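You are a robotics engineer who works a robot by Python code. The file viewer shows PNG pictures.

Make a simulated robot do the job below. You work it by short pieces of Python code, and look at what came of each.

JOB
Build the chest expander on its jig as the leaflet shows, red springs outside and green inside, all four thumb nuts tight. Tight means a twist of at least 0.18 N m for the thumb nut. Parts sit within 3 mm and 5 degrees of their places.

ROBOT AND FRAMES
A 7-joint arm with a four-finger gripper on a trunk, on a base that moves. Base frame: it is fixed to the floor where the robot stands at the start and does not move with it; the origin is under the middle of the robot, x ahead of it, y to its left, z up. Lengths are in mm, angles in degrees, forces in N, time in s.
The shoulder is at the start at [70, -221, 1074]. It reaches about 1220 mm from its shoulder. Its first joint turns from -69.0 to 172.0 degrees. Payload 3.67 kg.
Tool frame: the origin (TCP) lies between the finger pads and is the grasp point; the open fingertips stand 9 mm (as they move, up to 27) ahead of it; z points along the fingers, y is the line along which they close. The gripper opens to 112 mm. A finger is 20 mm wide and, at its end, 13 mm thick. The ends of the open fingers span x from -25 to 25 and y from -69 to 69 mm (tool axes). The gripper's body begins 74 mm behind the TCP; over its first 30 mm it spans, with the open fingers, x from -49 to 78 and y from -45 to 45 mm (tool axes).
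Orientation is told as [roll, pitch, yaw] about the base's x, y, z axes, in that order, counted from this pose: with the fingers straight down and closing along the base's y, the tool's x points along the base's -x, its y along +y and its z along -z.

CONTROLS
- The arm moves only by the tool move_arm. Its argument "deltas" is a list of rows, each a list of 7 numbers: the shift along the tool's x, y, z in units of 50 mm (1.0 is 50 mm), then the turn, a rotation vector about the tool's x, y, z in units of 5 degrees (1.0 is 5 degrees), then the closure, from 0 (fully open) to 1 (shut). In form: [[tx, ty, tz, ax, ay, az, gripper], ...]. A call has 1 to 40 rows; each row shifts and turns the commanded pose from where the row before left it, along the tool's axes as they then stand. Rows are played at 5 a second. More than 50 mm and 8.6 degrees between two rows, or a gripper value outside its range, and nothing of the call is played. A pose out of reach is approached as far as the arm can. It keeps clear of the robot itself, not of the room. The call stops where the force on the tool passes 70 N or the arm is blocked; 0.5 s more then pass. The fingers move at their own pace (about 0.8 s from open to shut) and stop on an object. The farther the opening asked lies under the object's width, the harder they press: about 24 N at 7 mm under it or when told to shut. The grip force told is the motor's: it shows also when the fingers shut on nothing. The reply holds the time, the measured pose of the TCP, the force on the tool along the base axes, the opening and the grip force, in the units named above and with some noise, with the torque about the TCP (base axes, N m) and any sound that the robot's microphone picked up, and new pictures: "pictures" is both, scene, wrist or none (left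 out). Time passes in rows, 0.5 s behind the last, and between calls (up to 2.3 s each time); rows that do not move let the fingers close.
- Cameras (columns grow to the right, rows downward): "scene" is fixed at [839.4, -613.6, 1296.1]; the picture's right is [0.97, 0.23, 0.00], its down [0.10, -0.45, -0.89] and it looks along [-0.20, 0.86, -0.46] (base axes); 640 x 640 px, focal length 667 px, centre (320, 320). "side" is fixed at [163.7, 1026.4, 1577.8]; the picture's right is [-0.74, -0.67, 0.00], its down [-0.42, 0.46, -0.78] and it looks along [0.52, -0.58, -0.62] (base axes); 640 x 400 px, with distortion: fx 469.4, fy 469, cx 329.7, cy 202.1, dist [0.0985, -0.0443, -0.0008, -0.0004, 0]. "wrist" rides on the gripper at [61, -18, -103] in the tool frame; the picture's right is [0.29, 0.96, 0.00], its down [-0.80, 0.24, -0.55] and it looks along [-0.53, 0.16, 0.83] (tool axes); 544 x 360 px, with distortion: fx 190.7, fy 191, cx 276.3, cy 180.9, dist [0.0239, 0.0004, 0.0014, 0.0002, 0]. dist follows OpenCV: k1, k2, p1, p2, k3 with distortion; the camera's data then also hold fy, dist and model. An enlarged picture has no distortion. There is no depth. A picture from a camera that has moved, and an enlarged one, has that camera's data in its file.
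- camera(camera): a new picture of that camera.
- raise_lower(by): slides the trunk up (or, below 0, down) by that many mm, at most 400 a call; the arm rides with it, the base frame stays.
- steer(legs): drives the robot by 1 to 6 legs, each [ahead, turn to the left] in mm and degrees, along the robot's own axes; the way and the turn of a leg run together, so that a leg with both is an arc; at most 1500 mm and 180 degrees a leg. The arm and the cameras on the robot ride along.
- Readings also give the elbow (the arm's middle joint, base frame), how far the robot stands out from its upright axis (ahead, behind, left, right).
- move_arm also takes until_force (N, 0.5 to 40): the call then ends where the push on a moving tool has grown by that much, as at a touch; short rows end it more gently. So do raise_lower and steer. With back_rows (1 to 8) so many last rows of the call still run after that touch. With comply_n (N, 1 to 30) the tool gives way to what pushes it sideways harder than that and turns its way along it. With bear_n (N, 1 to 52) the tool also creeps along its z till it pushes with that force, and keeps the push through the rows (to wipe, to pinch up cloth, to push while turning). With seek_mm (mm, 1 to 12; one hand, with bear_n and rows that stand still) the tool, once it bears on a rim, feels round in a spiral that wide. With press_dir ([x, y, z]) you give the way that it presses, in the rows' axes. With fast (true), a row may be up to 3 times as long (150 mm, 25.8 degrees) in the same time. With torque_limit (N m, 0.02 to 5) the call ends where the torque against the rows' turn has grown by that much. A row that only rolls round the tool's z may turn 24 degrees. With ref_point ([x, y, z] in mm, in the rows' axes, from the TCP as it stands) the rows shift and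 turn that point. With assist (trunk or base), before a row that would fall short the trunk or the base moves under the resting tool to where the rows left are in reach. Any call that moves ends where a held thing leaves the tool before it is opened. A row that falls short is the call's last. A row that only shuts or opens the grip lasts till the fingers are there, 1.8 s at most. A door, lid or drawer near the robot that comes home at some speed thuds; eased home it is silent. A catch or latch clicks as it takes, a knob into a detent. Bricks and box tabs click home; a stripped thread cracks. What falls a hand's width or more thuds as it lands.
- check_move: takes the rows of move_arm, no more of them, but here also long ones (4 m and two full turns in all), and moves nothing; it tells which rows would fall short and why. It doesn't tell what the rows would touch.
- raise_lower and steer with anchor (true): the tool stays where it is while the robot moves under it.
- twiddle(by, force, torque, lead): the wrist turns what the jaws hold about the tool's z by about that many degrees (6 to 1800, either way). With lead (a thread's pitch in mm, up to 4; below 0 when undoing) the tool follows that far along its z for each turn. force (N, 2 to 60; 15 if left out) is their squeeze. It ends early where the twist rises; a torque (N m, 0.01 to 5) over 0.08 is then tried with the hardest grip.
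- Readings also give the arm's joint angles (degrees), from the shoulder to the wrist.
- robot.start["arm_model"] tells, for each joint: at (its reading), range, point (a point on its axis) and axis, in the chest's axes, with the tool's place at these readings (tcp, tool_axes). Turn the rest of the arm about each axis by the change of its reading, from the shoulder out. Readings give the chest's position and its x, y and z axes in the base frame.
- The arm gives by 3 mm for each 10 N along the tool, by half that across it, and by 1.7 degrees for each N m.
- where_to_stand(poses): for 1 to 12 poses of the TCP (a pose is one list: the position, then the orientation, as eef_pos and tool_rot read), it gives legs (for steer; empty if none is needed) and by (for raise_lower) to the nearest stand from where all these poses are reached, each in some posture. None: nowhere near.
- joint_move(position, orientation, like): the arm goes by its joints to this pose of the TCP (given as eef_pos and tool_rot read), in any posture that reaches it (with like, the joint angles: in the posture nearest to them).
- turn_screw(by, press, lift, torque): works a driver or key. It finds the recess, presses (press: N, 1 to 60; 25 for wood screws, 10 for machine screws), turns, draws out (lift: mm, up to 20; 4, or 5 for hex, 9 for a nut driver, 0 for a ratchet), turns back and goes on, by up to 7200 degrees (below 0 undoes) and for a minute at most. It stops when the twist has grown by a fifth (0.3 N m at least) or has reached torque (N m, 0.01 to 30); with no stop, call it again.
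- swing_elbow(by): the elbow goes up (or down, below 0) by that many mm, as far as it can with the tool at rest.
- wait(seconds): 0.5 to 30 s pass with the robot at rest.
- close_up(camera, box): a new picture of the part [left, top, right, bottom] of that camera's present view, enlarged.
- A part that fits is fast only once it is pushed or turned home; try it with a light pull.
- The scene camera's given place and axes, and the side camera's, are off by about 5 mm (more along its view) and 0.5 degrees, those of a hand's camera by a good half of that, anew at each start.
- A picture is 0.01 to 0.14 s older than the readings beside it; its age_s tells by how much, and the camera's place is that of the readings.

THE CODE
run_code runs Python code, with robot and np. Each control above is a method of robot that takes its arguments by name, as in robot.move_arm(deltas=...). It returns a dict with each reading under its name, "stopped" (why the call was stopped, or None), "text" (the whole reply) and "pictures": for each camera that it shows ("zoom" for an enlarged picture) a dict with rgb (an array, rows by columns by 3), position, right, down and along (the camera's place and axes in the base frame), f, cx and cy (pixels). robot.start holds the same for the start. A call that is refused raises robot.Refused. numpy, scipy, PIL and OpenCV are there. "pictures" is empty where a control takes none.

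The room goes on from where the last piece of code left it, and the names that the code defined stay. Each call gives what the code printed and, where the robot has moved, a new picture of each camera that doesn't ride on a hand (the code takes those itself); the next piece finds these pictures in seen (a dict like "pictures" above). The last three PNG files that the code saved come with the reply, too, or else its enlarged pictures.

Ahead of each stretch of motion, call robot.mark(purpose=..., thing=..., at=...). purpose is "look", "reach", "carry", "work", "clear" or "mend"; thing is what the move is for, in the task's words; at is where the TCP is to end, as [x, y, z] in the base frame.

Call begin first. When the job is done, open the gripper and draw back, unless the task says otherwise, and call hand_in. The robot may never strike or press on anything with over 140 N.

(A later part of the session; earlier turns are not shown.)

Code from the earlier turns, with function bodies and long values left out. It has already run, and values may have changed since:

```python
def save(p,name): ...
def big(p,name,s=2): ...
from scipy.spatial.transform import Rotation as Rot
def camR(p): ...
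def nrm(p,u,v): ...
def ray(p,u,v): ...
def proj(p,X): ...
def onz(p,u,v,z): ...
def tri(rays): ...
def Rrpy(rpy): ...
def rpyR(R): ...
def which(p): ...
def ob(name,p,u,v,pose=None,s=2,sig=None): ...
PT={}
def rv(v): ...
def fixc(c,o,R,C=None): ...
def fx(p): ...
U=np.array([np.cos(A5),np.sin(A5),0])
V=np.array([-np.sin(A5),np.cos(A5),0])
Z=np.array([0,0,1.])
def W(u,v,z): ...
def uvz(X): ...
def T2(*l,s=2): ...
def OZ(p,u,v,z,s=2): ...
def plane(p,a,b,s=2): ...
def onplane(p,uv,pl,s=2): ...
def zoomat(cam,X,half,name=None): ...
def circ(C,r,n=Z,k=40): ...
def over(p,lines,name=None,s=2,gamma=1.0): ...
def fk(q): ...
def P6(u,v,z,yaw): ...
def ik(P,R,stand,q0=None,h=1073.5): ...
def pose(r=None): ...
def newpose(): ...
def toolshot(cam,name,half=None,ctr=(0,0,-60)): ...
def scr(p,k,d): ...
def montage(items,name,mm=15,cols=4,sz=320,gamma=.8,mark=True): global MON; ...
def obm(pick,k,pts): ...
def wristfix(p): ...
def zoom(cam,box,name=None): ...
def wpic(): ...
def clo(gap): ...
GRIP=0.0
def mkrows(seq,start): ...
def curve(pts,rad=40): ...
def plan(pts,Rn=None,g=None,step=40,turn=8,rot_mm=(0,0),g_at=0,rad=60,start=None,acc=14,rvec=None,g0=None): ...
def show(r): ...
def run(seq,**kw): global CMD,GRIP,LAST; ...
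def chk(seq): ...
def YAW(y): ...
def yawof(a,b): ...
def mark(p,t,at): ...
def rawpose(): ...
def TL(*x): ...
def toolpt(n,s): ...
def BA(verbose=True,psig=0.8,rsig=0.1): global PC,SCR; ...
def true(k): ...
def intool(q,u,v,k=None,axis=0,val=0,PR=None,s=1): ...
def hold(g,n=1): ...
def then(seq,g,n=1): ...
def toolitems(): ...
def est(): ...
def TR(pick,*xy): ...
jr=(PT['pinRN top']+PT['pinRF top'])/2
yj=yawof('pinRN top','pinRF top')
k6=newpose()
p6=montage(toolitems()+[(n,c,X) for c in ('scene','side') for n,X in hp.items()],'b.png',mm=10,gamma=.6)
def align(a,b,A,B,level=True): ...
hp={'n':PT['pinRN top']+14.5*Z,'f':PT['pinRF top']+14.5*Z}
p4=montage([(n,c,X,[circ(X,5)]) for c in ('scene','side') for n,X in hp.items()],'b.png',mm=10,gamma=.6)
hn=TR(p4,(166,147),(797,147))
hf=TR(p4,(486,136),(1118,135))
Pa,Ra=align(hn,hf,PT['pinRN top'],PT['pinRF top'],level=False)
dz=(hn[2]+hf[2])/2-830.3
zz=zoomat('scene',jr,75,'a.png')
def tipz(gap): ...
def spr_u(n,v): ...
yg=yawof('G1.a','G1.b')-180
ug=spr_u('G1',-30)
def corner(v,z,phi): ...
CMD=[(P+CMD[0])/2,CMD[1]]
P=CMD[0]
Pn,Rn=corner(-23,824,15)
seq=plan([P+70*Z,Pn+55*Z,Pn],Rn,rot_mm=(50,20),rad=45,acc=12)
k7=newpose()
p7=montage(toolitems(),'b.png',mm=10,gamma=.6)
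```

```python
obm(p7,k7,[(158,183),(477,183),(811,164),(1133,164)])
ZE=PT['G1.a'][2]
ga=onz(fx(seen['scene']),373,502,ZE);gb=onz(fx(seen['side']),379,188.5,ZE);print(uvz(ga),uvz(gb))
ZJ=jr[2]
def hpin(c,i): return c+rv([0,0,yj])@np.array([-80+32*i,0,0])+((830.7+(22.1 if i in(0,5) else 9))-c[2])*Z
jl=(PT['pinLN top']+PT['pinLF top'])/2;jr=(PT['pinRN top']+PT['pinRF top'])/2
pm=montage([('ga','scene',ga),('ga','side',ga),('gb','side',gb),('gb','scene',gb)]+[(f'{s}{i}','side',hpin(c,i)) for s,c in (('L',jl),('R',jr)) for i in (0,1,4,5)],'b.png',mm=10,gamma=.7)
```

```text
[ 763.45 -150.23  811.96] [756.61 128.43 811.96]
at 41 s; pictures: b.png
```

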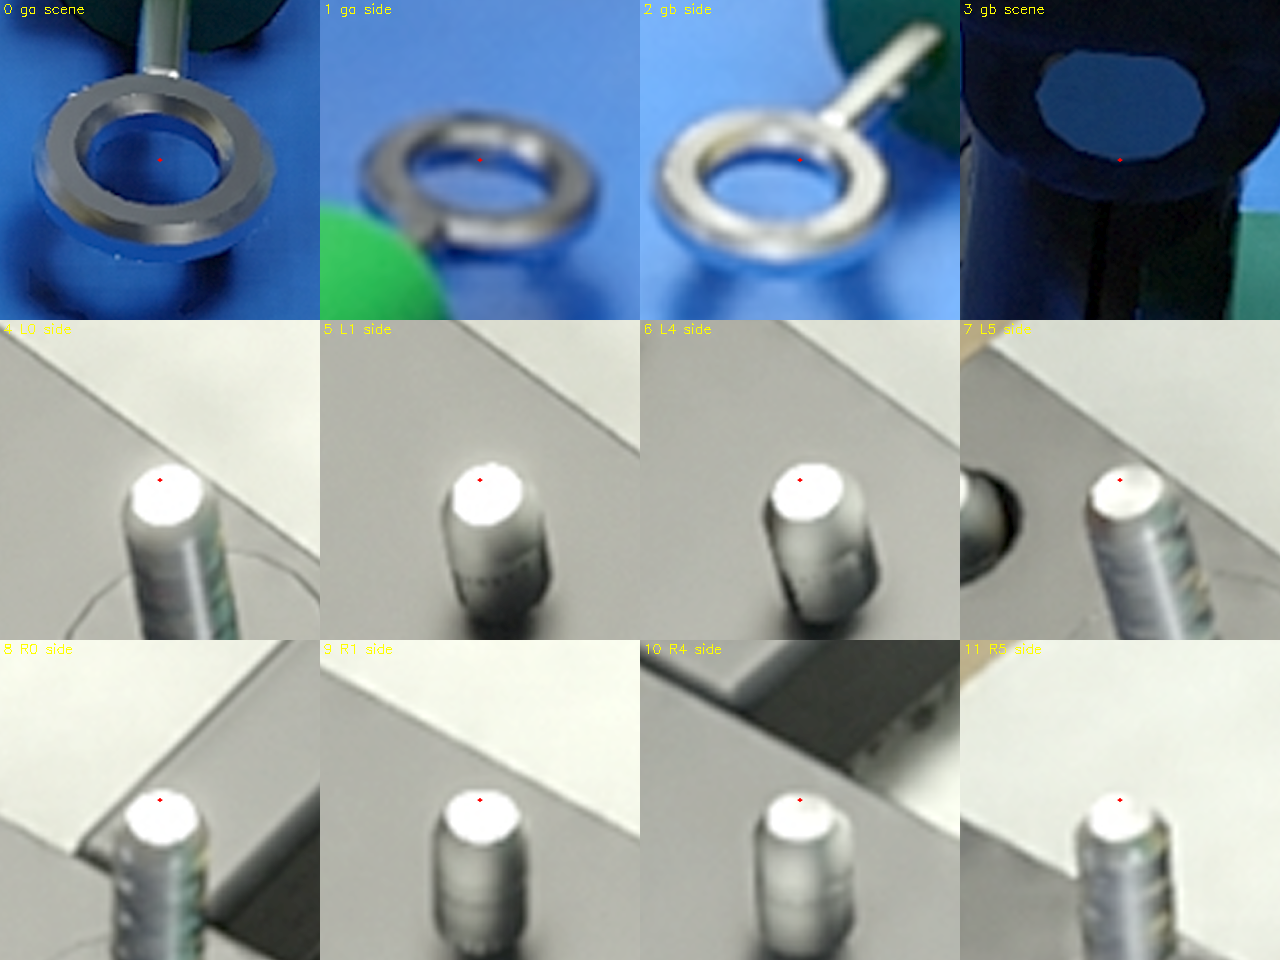

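```python
BA(psig=.6,verbose=False)
def PZ(pick,xy,z): q,u,v=pick(*xy);X=onz(fx(q),u,v,z);print('  onz',q['lab'],uvz(X));return X
ga=TR(pm,(154,150),(481,168));gb=PZ(pm,(775,174),ga[2]);print(np.linalg.norm(gb-ga))
def TX(*l):
    X,e=tri([ray(fx(p),u,v) for p,u,v in l]);print('  tri',uvz(X),e);return X
L1=TX((zz,516/2,180/2),pm(488,494));L4=TX((zz,900/2,198/2),pm(808,492));L5=TX((zz,1033/2,155/2),pm(1127,492))
zp=(L1[2]+L4[2])/2;zs_=L5[2]
L0=PZ(pm,(167,495),zs_);R0_=PZ(pm,(162,816),zs_);R1=PZ(pm,(481,815),zp);R4=PZ(pm,(801,816),zp);R5=PZ(pm,(1121,817),zs_)
gc=(ga+gb)/2-1.5*Z;yg=np.degrees(np.arctan2(*(gb-ga)[1::-1]))-180
P=(true(k7)[0]+CMD[0])/2;CMD[0]=P
tgt=gc+(tipz(16)-5.3)*Z;print(uvz(tgt),yg)
mark('reach','first green spring',tgt)
seq=plan([tgt+22*Z,tgt],YAW(yg),rot_mm=(0,15),rad=9,step=14,acc=7,turn=5)
print([ (uvz(p+R@[-25,0,27]).round(1).tolist()) for p,R,g in seq])
run(then(seq,1.0))
print(uvz(rawpose()[0]),rpyR(rawpose()[1]))
pg=montage([('ga','scene',ga),('ga','side',ga),('gb','side',gb),('gb','scene',gb)],'b.png',mm=10,gamma=.7);big(wpic(),'c.png')
```

```text
tri [ 763.03 -149.04  812.27] [0.03, 0.03]
  onz gb [757.07 130.85 812.27]
279.9479115274438
  tri [683.79 702.73 838.95] [0.13, 0.13]
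  tri [779.92 702.91 839.15] [0.0, 0.0]
  tri [811.99 702.93 852.03] [0.11, 0.11]
  onz L0 [651.95 702.75 852.03]
  onz R0 [652.75 422.77 852.03]
  onz R1 [684.78 422.89 839.05]
  onz R4 [780.71 423.16 839.05]
  onz R5 [812.73 423.2  852.03]
[760.05  -9.1  832.05] -83.77977167003966
[[784.5, -25.5, 824.1], [775.5, -28.5, 824.8], [766.4, -31.5, 825.4], [760.8, -34.0, 820.4], [760.6, -34.1, 810.4], [760.6, -34.1, 805.1]]
t 43.5 stop None uvz [759.28  -9.31 832.4 ] rot [-0.4, -0.1, -84.2] | cmd [760.05  -9.1  832.05] [  0.     0.   -83.78] | F [ 0.07 -0.31  0.7 ] M [-0.   -0.03  0.04] gap 15.6 gf 24.0 q [124.  76.  49. 122.  93.  80. -44.] elb [ 441. -293. 1141.]
  > joints allow a turn about the tool's z of: [210.0, -120.0]
[760.38 -10.39 832.9 ] [ -0.19  -0.15 -84.08]
at 44 s; pictures: scene, side, b.png, c.png
```

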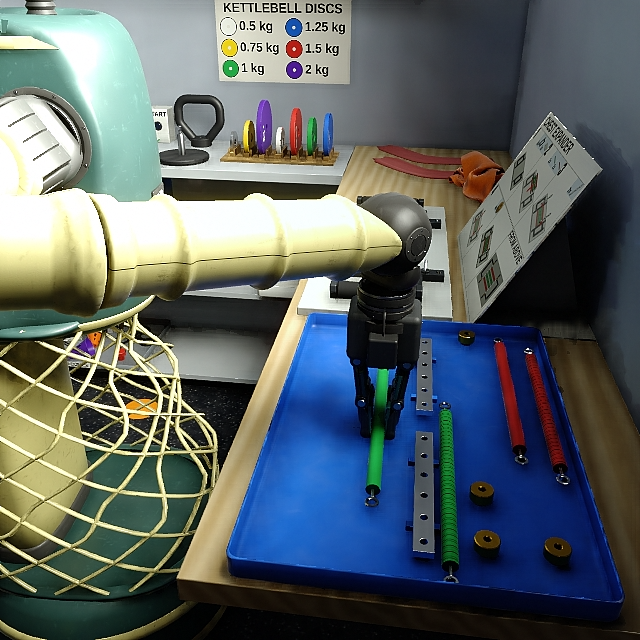

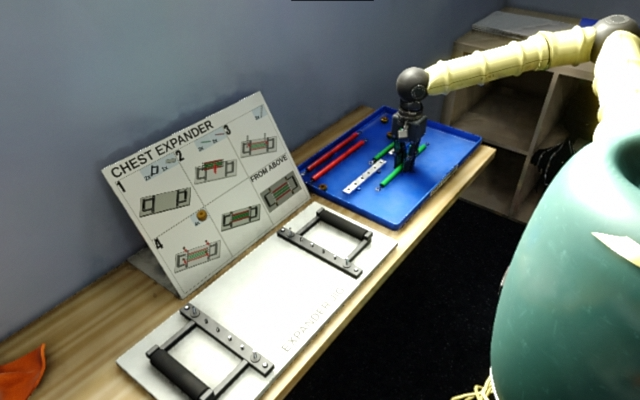

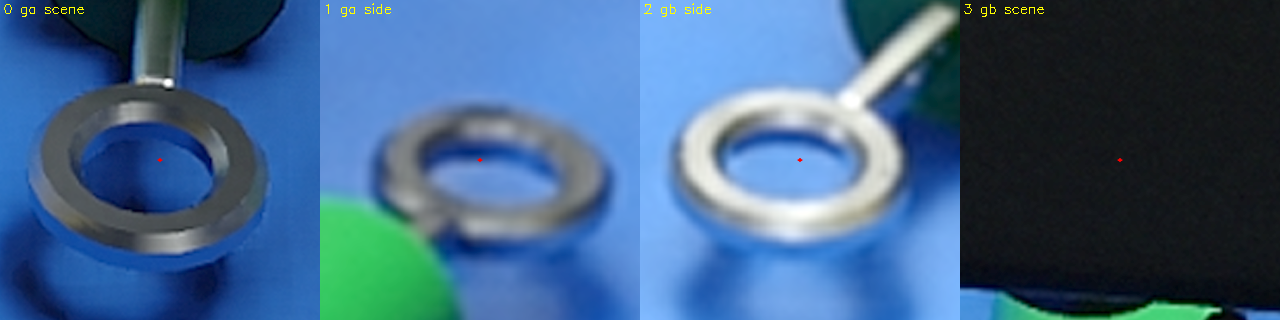

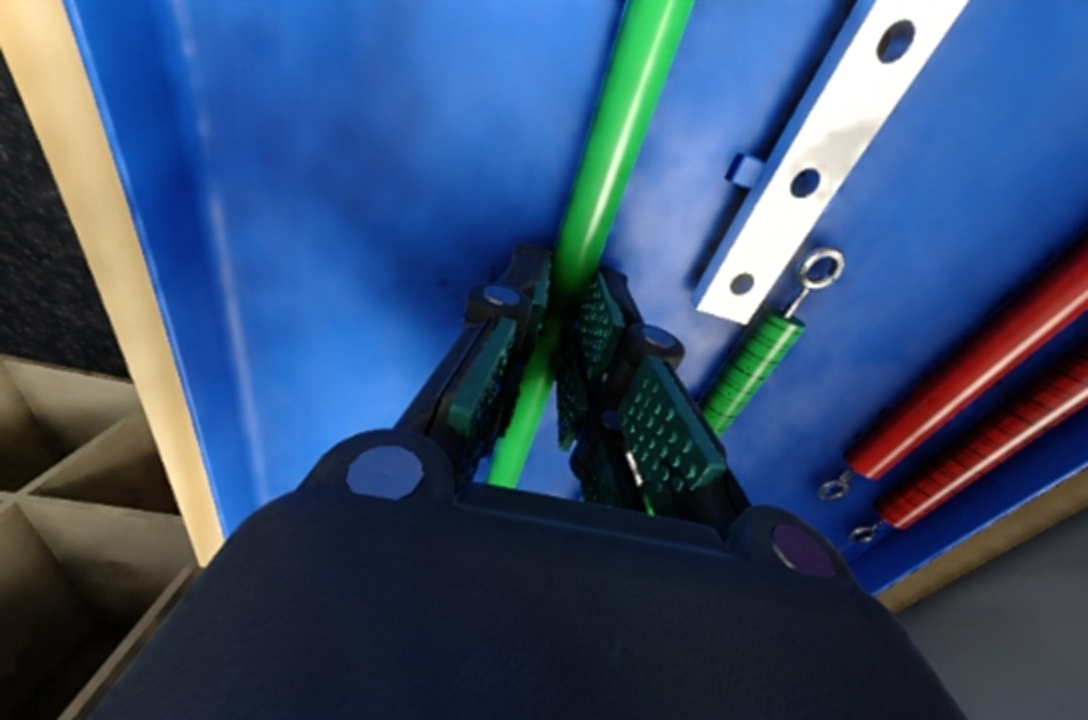

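```python
def LP(i): X=L0+(L5-L0)*i/5;X[2]=zs_ if i in(0,5) else zp;return X
def RP(i): X=R0_+(R5-R0_)*i/5;X[2]=zs_ if i in(0,5) else zp;return X
def syaw(i): d=LP(i)-RP(i);return np.degrees(np.arctan2(d[1],d[0]))-180
def eyes(i,h,name='b.png',extra=[]):
    a,b=RP(i)+h*Z,LP(i)+h*Z
    return montage([('R','scene',a,[circ(a,5.8)]),('R','side',a,[circ(a,5.8)]),('L','scene',b,[circ(b,5.8)]),('L','side',b,[circ(b,5.8)])]+extra,name,mm=12,gamma=.7)
def carry_spring(i,gc,thing,lift=75,Rrel=np.eye(3),h=7):
    P,R=est();CMD[0]=(P+CMD[0])/2;off=R.T@(gc-P);print('off',off);off[1]=0
    Rn=Rrel@YAW(syaw(i));tgt=(LP(i)+RP(i))/2+(h-1.5)*Z-Rn@off
    seq=plan([CMD[0]+lift*Z,tgt+48*Z,tgt],Rn,rot_mm=(50,40),rad=38,acc=9,step=38);chk(seq)
    mark('carry',thing,tgt-(h+6)*Z);run(seq)
carry_spring(3,gc,'first green spring',lift=85)
pe=eyes(3,7)
```

```text
off [ 0.8   0.35 21.87]
22 rows: every row is in reach
t 48.4 stop None uvz [750.32 564.05 865.9 ] rot [-0.1, -0.3, -85.2] | cmd [748.36 562.14 866.42] [  0.     0.   -84.84] | F [-0.39  0.13 -2.2 ] M [ 0.01 -0.01  0.01] gap 15.6 gf 23.3 q [113.  12.  67. 107. 108.  68.   1.] elb [ 708.  179. 1263.]
  > joints allow a turn about the tool's z of: [210.0, -170.0]
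at 48 s; pictures: scene, side, b.png
```

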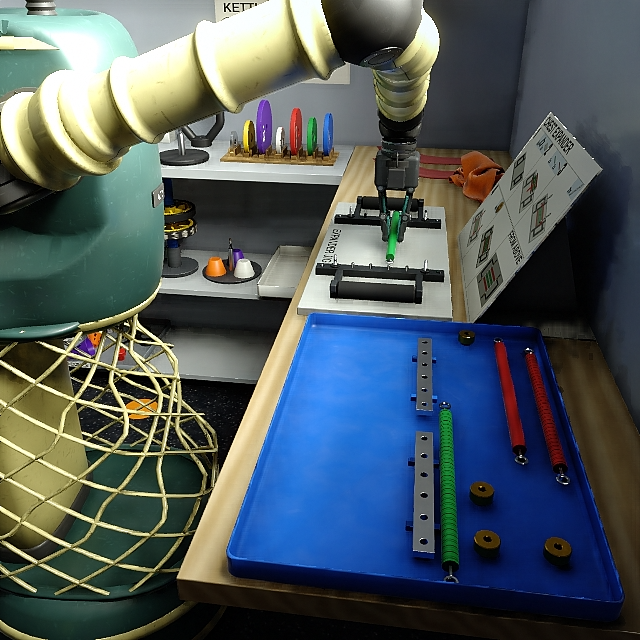

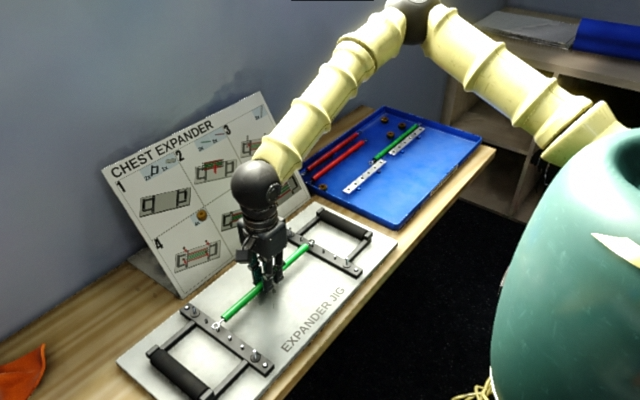

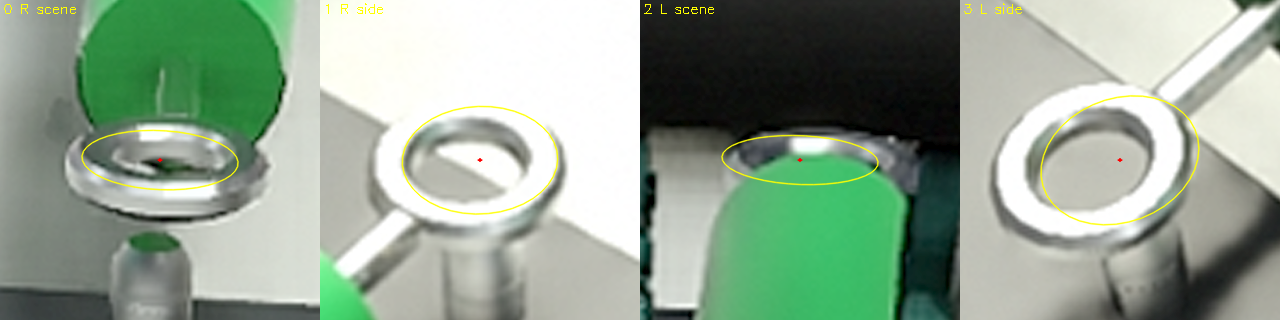

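```python
def to_tips(i,a,b,h=3.0):
    Pa,Ra=align(a,b,RP(i),LP(i));dz=(a[2]+b[2])/2-zp-h
    run([(Pa-dz*.4*Z,Ra,1.),(Pa-dz*Z,Ra,1.)],until_force=5)
a=TR(pe,(168,158),(467,162));b=TR(pe,(820,160),(1090,161));print(uvz(RP(3)),uvz(LP(3)),np.linalg.norm(a-b))
to_tips(3,a,b);pe=eyes(3,3)
```

```text
tri [749.35 423.74 845.99] [0.06, 0.06]
  tri [749.6  704.18 845.81] [0.21, 0.21]
[748.74 423.02 839.05] [747.97 702.86 839.05] 280.4414095372898
  corr rot(uvz) [0.04 0.   0.21] shift [-1.12 -1.02  0.  ]
t 49.3 stop None uvz [748.32 561.92 861.9 ] rot [-0.1, -0.3, -85.2] | cmd [747.24 561.11 862.57] [  0.     0.04 -84.63] | F [ 0.56 -0.45 -1.3 ] M [0.02 0.02 0.01] gap 15.6 gf 23.4 q [113.  12.  66. 107. 108.  67.   1.] elb [ 710.  181. 1261.]
  > joints allow a turn about the tool's z of: [210.0, -170.0]
at 49 s; pictures: scene, side, b.png
```

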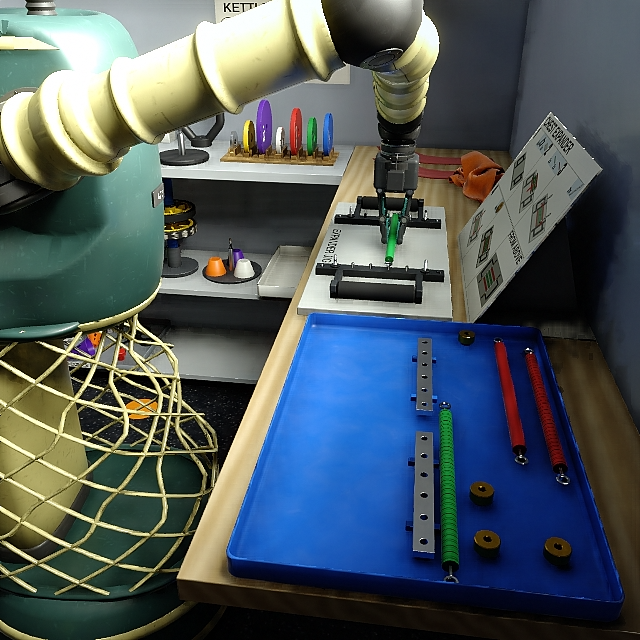

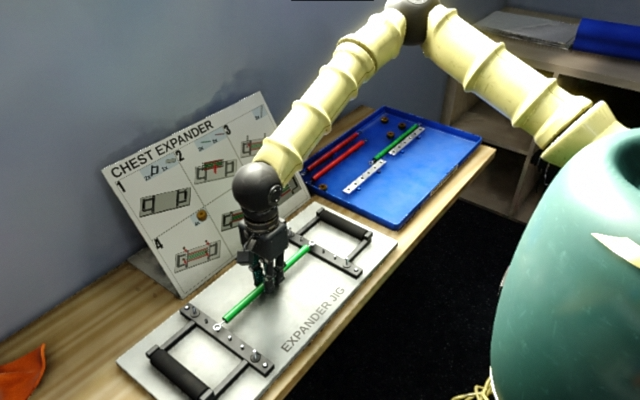

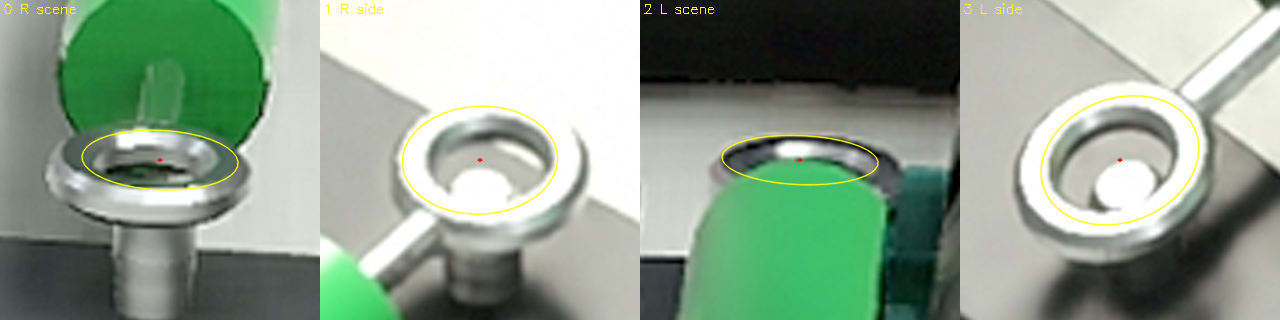

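```python
def seat(i,a,b,gain=1.):
    Pa,Ra=align(a,b,RP(i),LP(i));dz=(a[2]+b[2])/2-(zp-6.1)
    return run([(Pa-dz*f*Z,Ra,1.) for f in (.15,.45,.8,1)],until_force=6)
a=TR(pe,(149,163),(490,160));b=TR(pe,(805,163),(1114,162));seat(3,a,b);pe=eyes(3,-6)
```

```text
tri [748.05 422.55 842.01] [0.11, 0.11]
  tri [748.37 703.13 841.76] [0.02, 0.02]
  corr rot(uvz) [0.05 0.   0.22] shift [0.15 0.1  0.  ]
t 50.4 stop None uvz [747.9  561.65 853.9 ] rot [-0.1, -0.1, -84.7] | cmd [747.4  561.18 853.64] [  0.     0.09 -84.41] | F [ 0.35 -0.53 -2.  ] M [ 0.03 -0.01  0.01] gap 15.6 gf 23.6 q [112.  12.  66. 107. 107.  67.   1.] elb [ 712.  179. 1259.]
  > joints allow a turn about the tool's z of: [210.0, -170.0]
at 50 s; pictures: scene, side, b.png
```

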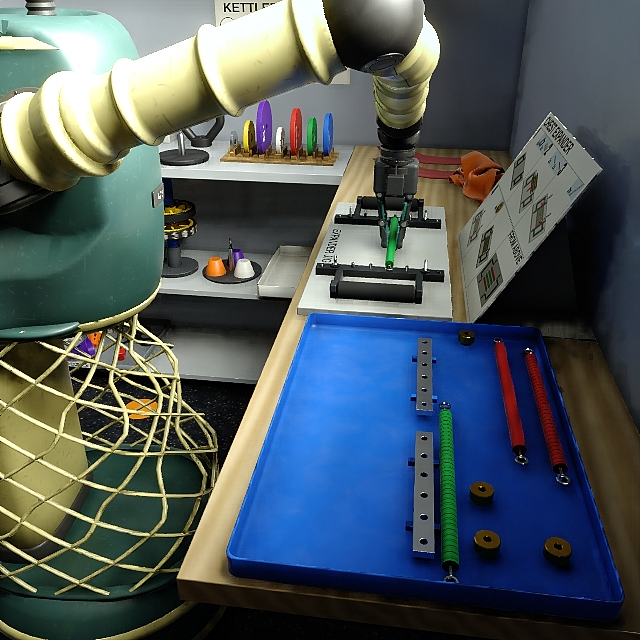

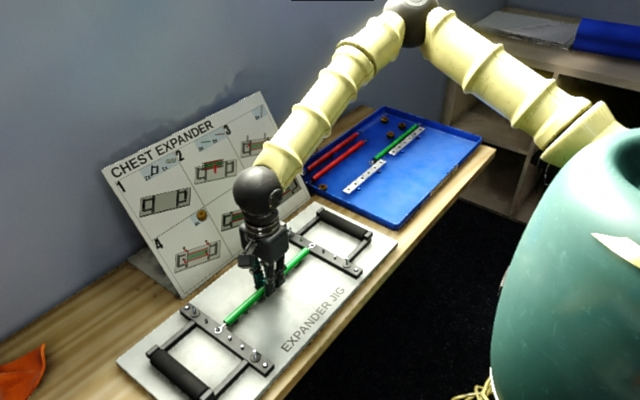

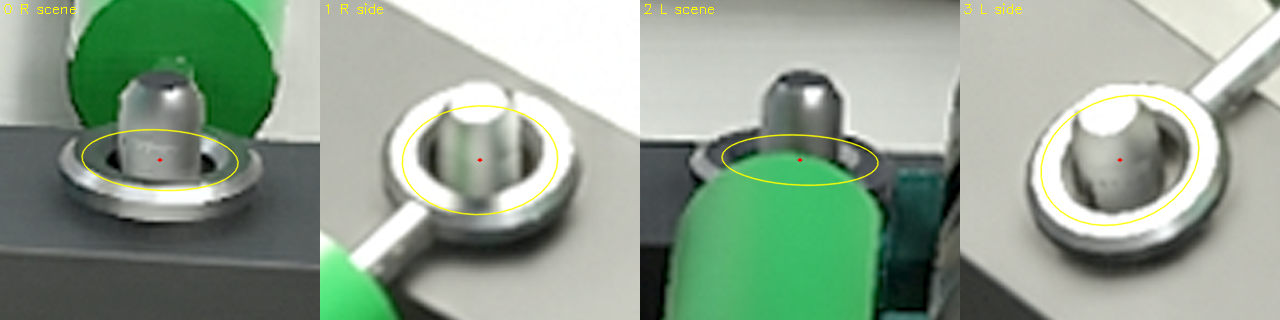

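```python
yg=yawof('G2.a','G2.b')-180;ug=spr_u('G2',-30)
def resync():
    P,R=est();CMD[0]=(P+CMD[0])/2;CMD[1]=Rot.from_matrix([R,CMD[1],CMD[1]]).mean().as_matrix();return CMD[0]
P=resync()
mark('clear','first green spring',P+60*Z)
run(hold(clo(38)))
Pn,Rn=corner(-23,824,15)
mark('reach','second green spring',Pn)
seq=plan([P+70*Z,Pn+55*Z,Pn],Rn,rot_mm=(50,20),rad=45,acc=12);run(seq)
print(uvz(rawpose()[0]),rpyR(rawpose()[1]))
k8=newpose();p8=montage(toolitems()+[(n,c,PT[n]) for n,c in [('G2.a','side'),('G2.b','side'),('B2.6','scene'),('B1.2','side')]],'b.png',mm=10,gamma=.6);zoomat('side',W(ug,-10,815),40,'a.png');
```

```text
t 51.0 stop None uvz [748.18 561.43 853.7 ] rot [-0.2, -0.1, -84.7] | cmd [747.56 561.84 853.44] [ -0.04   0.01 -84.52] | F [ 0.6  -0.05 -0.7 ] M [ 0.02 -0.01 -0.02] gap 37.9 gf 0.0 q [112.  12.  66. 107. 107.  67.   1.] elb [ 712.  179. 1259.]
  > mean force: [0.02, -0.19, -0.23]
  > joints allow a turn about the tool's z of: [210.0, -170.0]
t 55.5 stop None uvz [840.54  -5.28 855.5 ] rot [-0.3, 14.9, -85.4] | cmd [841.01  -5.84 856.55] [ -0.05  15.   -85.18] | F [-0.1   0.01  0.4 ] M [-0.03 -0.01 -0.02] gap 37.9 gf 0.1 q [117.  74.  58. 109. 108.  73. -55.] elb [ 464. -282. 1136.]
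  > joints allow a turn about the tool's z of: [230.0, -110.0]
[840.33  -6.29 855.07] [ -0.44  14.86 -85.18]
at 55 s; pictures: scene, side, b.png, a.png
```

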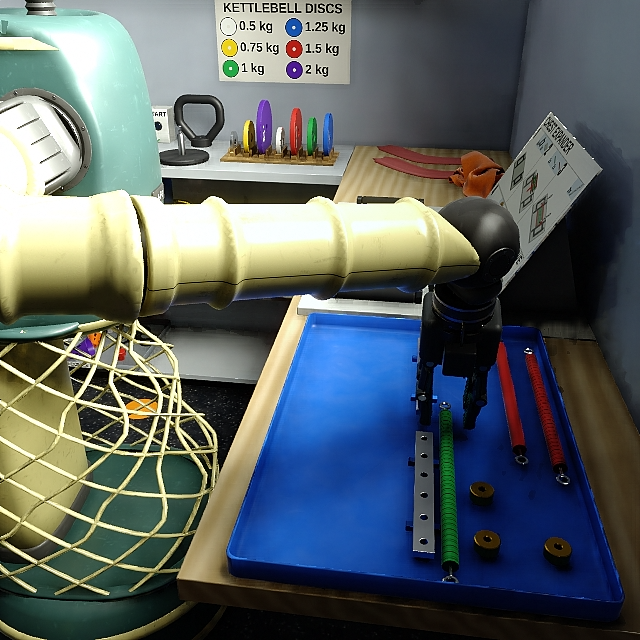

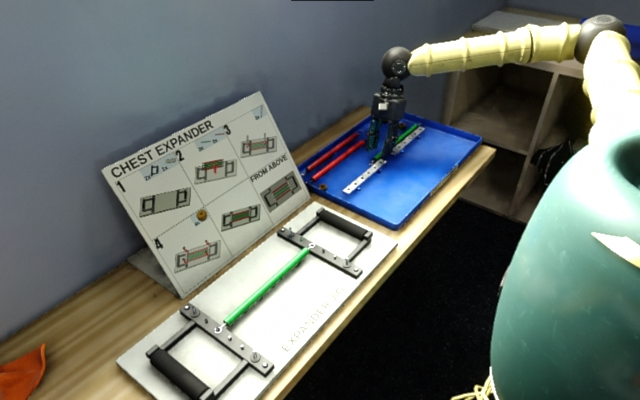

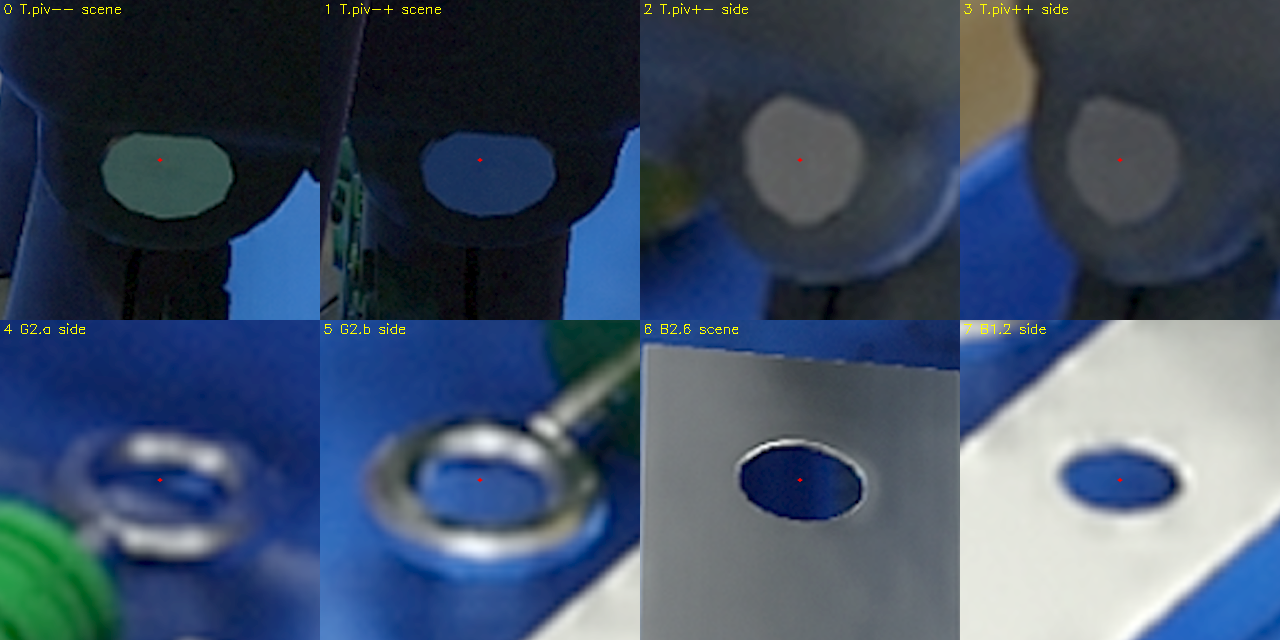

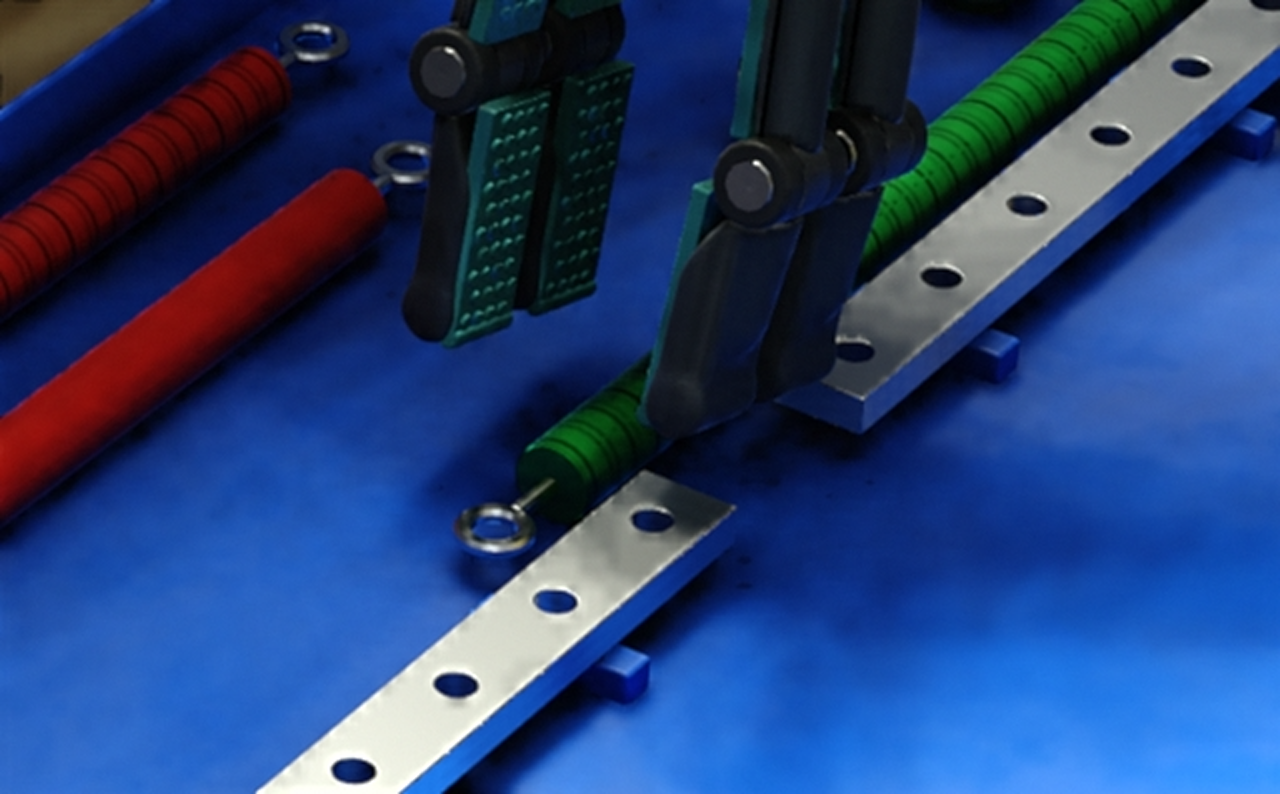

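```python
obm(p8,k8,[(168,171),(489,170),(803,158),(1124,159)])
CMD[0]=CMD[0]-0.9*Z
seq=[(*corner(v,z,ph),GRIP) for v,z,ph in [(-23,818,15),(-24,812.5,15),(-29,810.5,14.5),(-36,810,13),(-43,809.5,9),(-50,809,4.5),(-55,808.5,1),(-57,808,0),(-55.5,805.2,0)]]
mark('work','bar beside the green spring',seq[-1][0])
run(seq,until_force=6)
print(uvz(rawpose()[0]),rpyR(rawpose()[1]))
zoomat('side',W(ug,-90,815),50,'a.png');zoomat('scene',W(ug,-150,815),95,'c.png');
```

```text
t 57.7 stop None uvz [840.72 -29.59 832.7 ] rot [-0.2, 0.0, -85.3] | cmd [841.01 -30.5  832.2 ] [  0.     0.   -85.18] | F [ 0.3  -0.03  0.7 ] M [ 0.04 -0.    0.  ] gap 37.9 gf 0.1 q [116.  71.  56. 110.  95.  79. -49.] elb [ 487. -267. 1143.]
  > joints allow a turn about the tool's z of: [220.0, -120.0]
[841.48 -29.73 831.34] [ -0.15   0.11 -85.19]
at 58 s; pictures: scene, side, a.png, c.png
```

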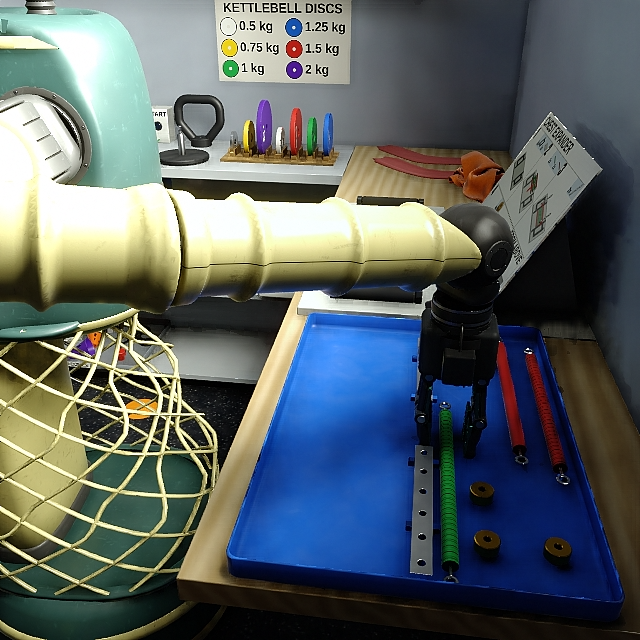

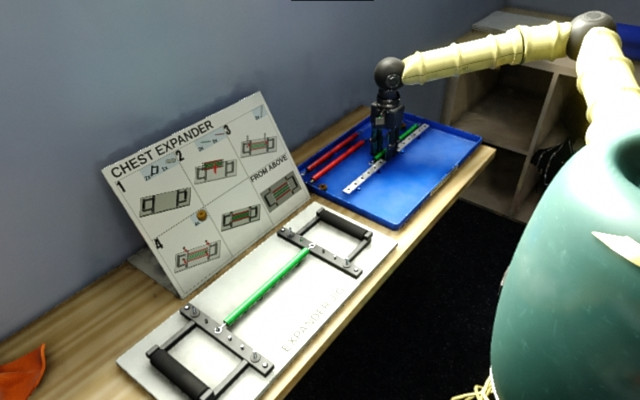

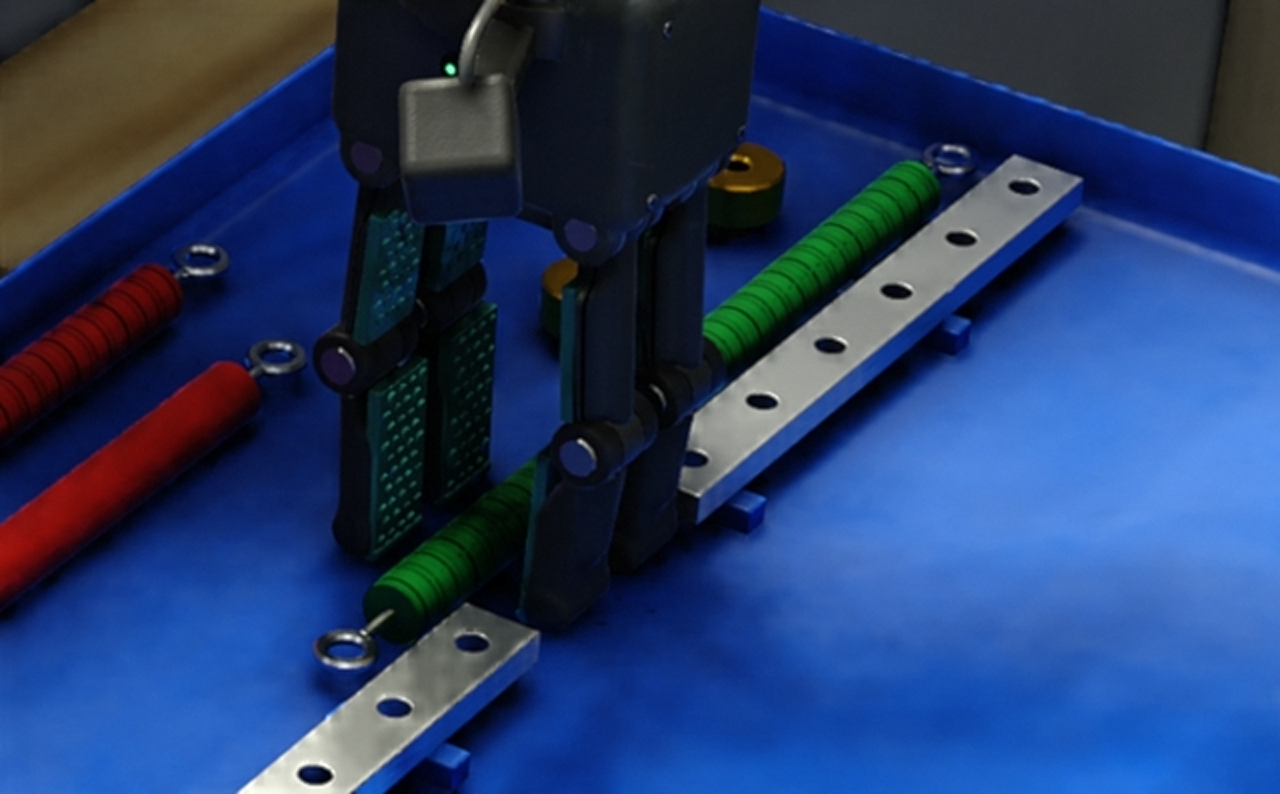

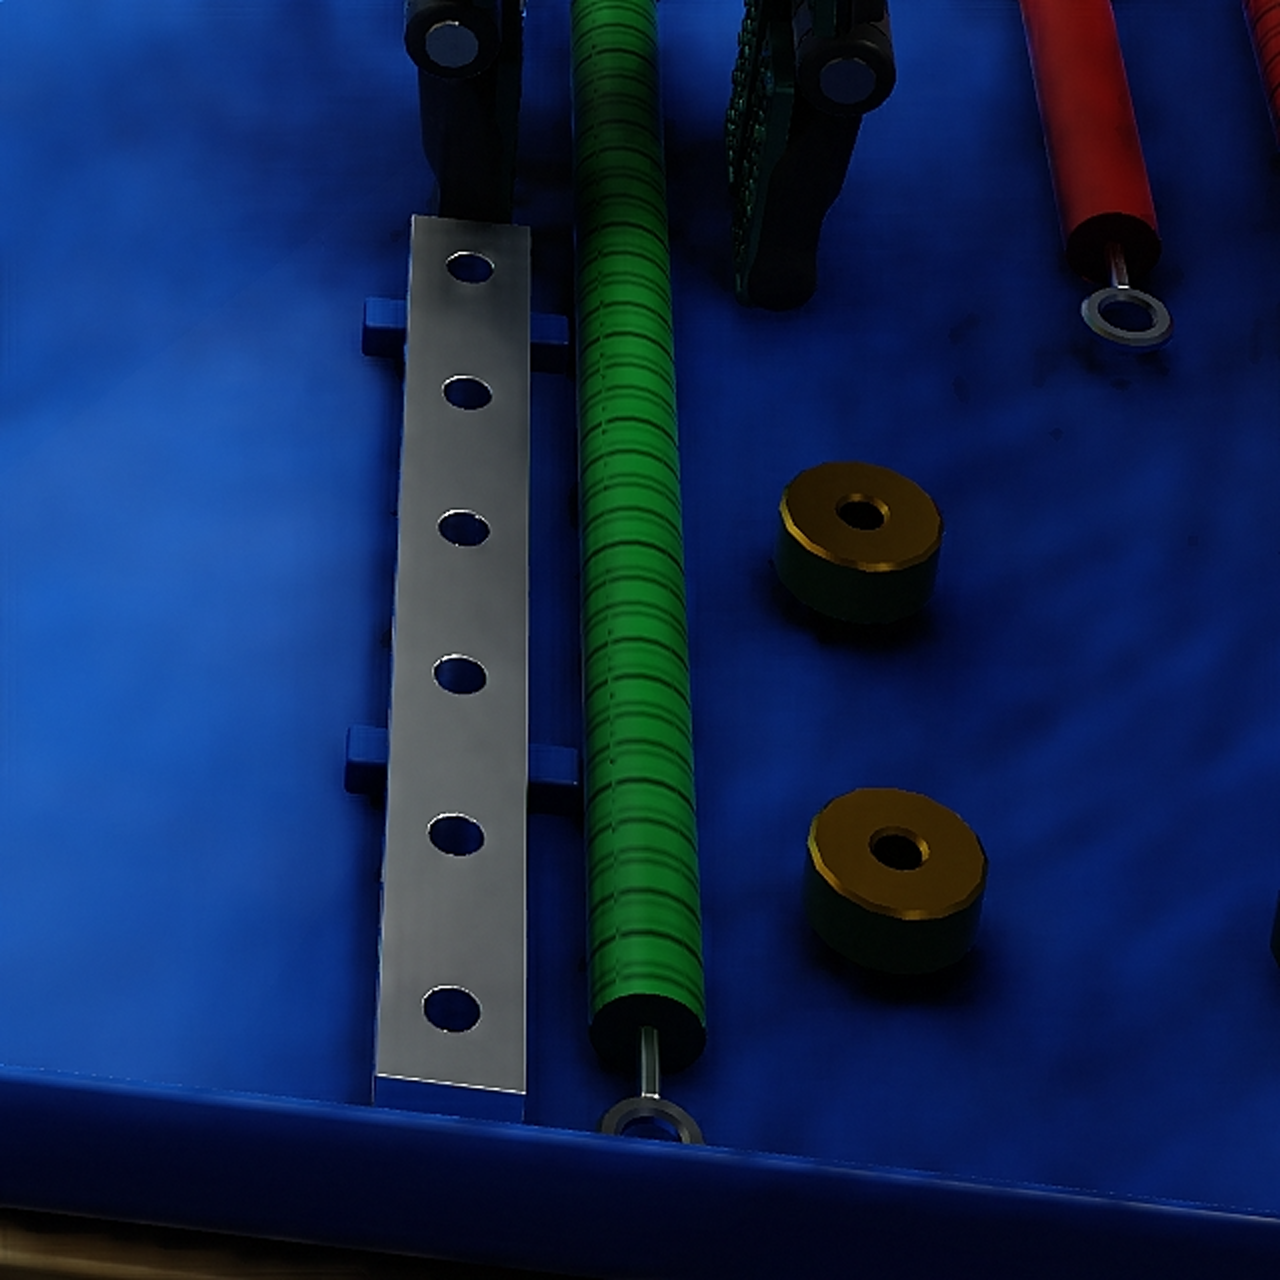

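```python
mark('reach','second green spring',CMD[0])
r=run(hold(1.0))
assert 14<r['finger_gap']<17
gc=(PT['G2.a']+PT['G2.b'])/2-1.5*Z
carry_spring(2,gc,'second green spring',lift=90,h=12)
pe=eyes(2,11)
```

```text
t 58.5 stop None uvz [840.78 -30.09 833.  ] rot [-0.2, 0.0, -85.3] | cmd [841.01 -30.5  832.2 ] [  0.     0.   -85.18] | F [-0.01 -0.1   1.9 ] M [0.01 0.01 0.01] gap 15.6 gf 23.8 q [116.  71.  56. 110.  95.  79. -49.] elb [ 484. -268. 1144.]
  > mean force: [-0.22, -0.23, 0.31]
  > joints allow a turn about the tool's z of: [220.0, -120.0]
off [-71.4    0.76  21.55]
24 rows: every row is in reach
t 63.7 stop None uvz [718.44 634.6  871.3 ] rot [-0.2, 0.1, -84.9] | cmd [716.15 634.28 871.1 ] [  0.     0.   -84.84] | F [ 0.34  0.47 -0.6 ] M [0.06 0.01 0.  ] gap 15.6 gf 23.9 q [112.   5.  70. 103. 108.  69.   5.] elb [ 707.  242. 1254.]
  > joints allow a turn about the tool's z of: [190.0, -180.0]
at 64 s; pictures: scene, side, b.png
```

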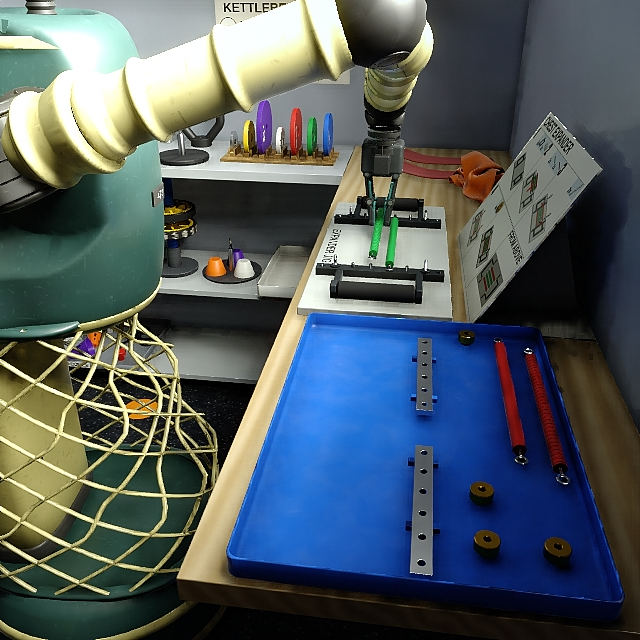

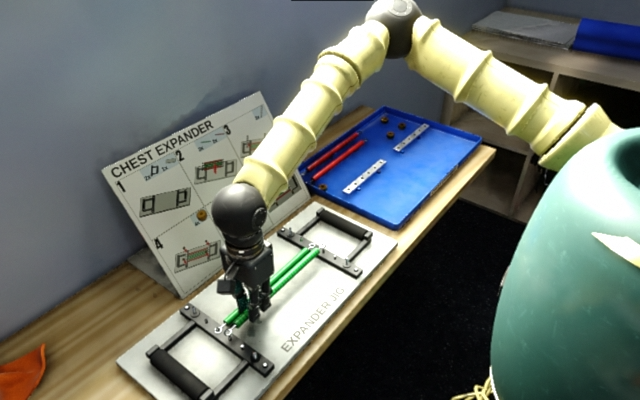

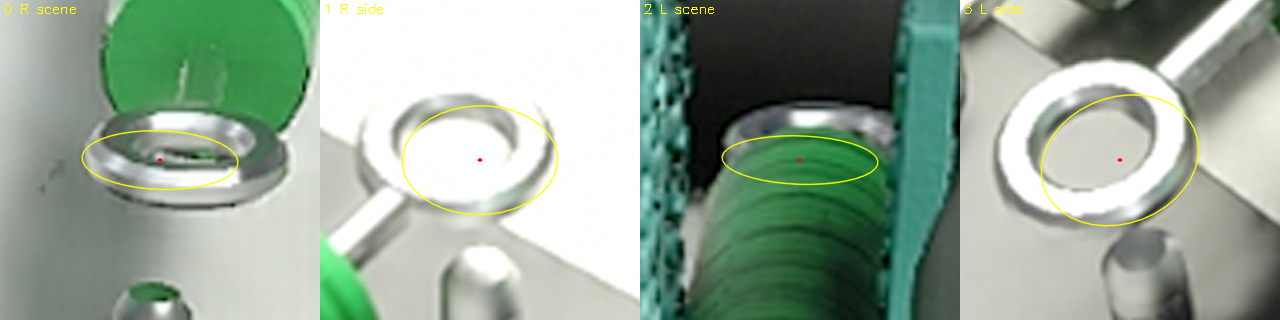

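```python
a=TR(pe,(187,144),(455,140));b=TR(pe,(823,133),(1094,137));print(uvz(RP(2)),uvz(LP(2)),np.linalg.norm(a-b))
to_tips(2,a,b);pe=eyes(2,3)
```

```text
tri [718.71 423.38 851.29] [0.03, 0.03]
  tri [717.62 703.42 852.07] [0.09, 0.09]
[716.74 422.94 839.05] [715.96 702.82 839.05] 280.0396213488845
  corr rot(uvz) [-0.16 -0.   -0.06] shift [-1.81 -0.52  0.  ]
t 64.5 stop None uvz [715.8  633.02 861.5 ] rot [-0.2, -0.2, -84.9] | cmd [714.42 633.81 861.27] [  0.    -0.16 -84.9 ] | F [ 0.13  0.39 -1.4 ] M [ 0.08 -0.02  0.  ] gap 15.6 gf 23.7 q [111.   5.  70. 103. 108.  69.   6.] elb [ 709.  247. 1250.]
  > joints allow a turn about the tool's z of: [190.0, -180.0]
at 65 s; pictures: scene, side, b.png
```

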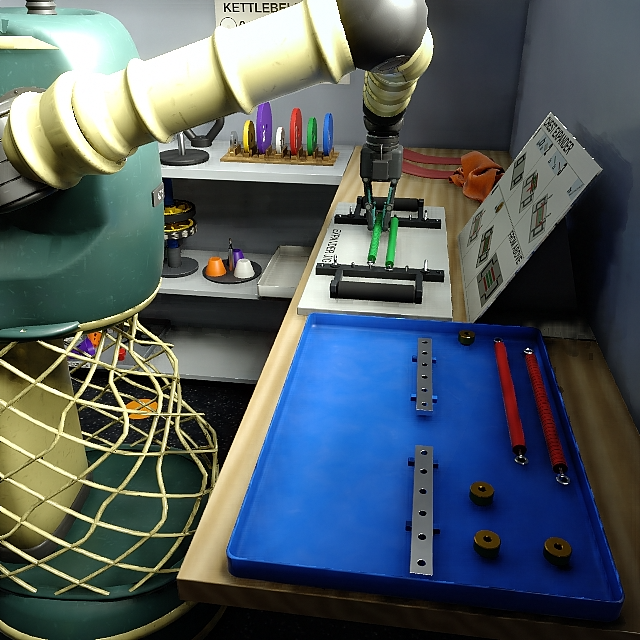

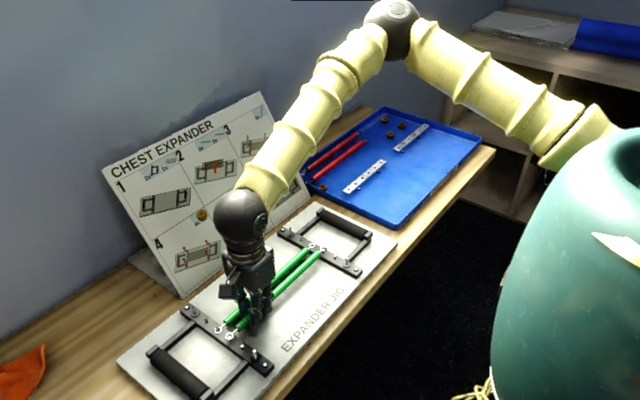

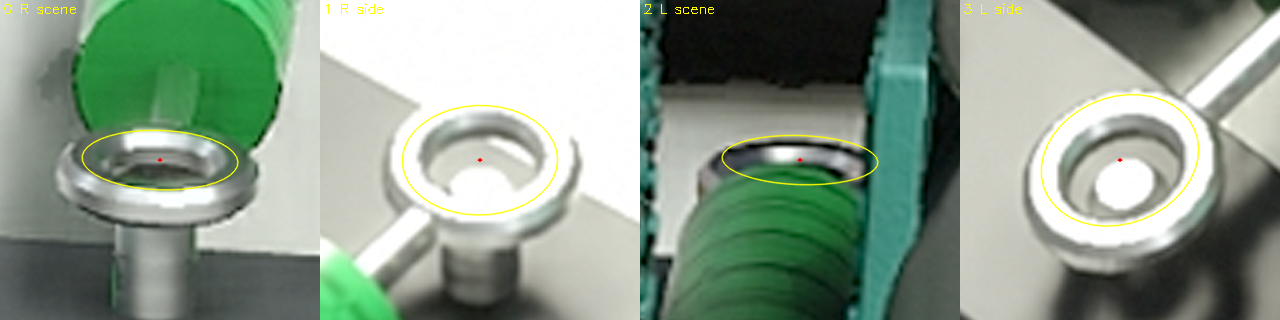

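```python
a=TR(pe,(158,163),(482,159));b=TR(pe,(796,169),(1122,167));seat(2,a,b);pe=eyes(2,-6);big(wpic(),'c.png')
```

```text
tri [716.68 422.68 841.94] [0.07, 0.07]
  tri [715.75 702.87 841.35] [0.06, 0.06]
  corr rot(uvz) [ 0.12  0.   -0.03] shift [0.14 0.1  0.  ]
t 65.7 stop None uvz [715.24 634.68 852.2 ] rot [-0.1, -0.1, -84.9] | cmd [714.59 633.87 852.72] [ -0.    -0.04 -84.93] | F [-0.28  0.23 -1.1 ] M [ 0.11 -0.01  0.  ] gap 15.6 gf 24.1 q [111.   5.  69. 103. 107.  68.   6.] elb [ 708.  248. 1246.]
  > joints allow a turn about the tool's z of: [190.0, -180.0]
at 66 s; pictures: scene, side, b.png, c.png
```

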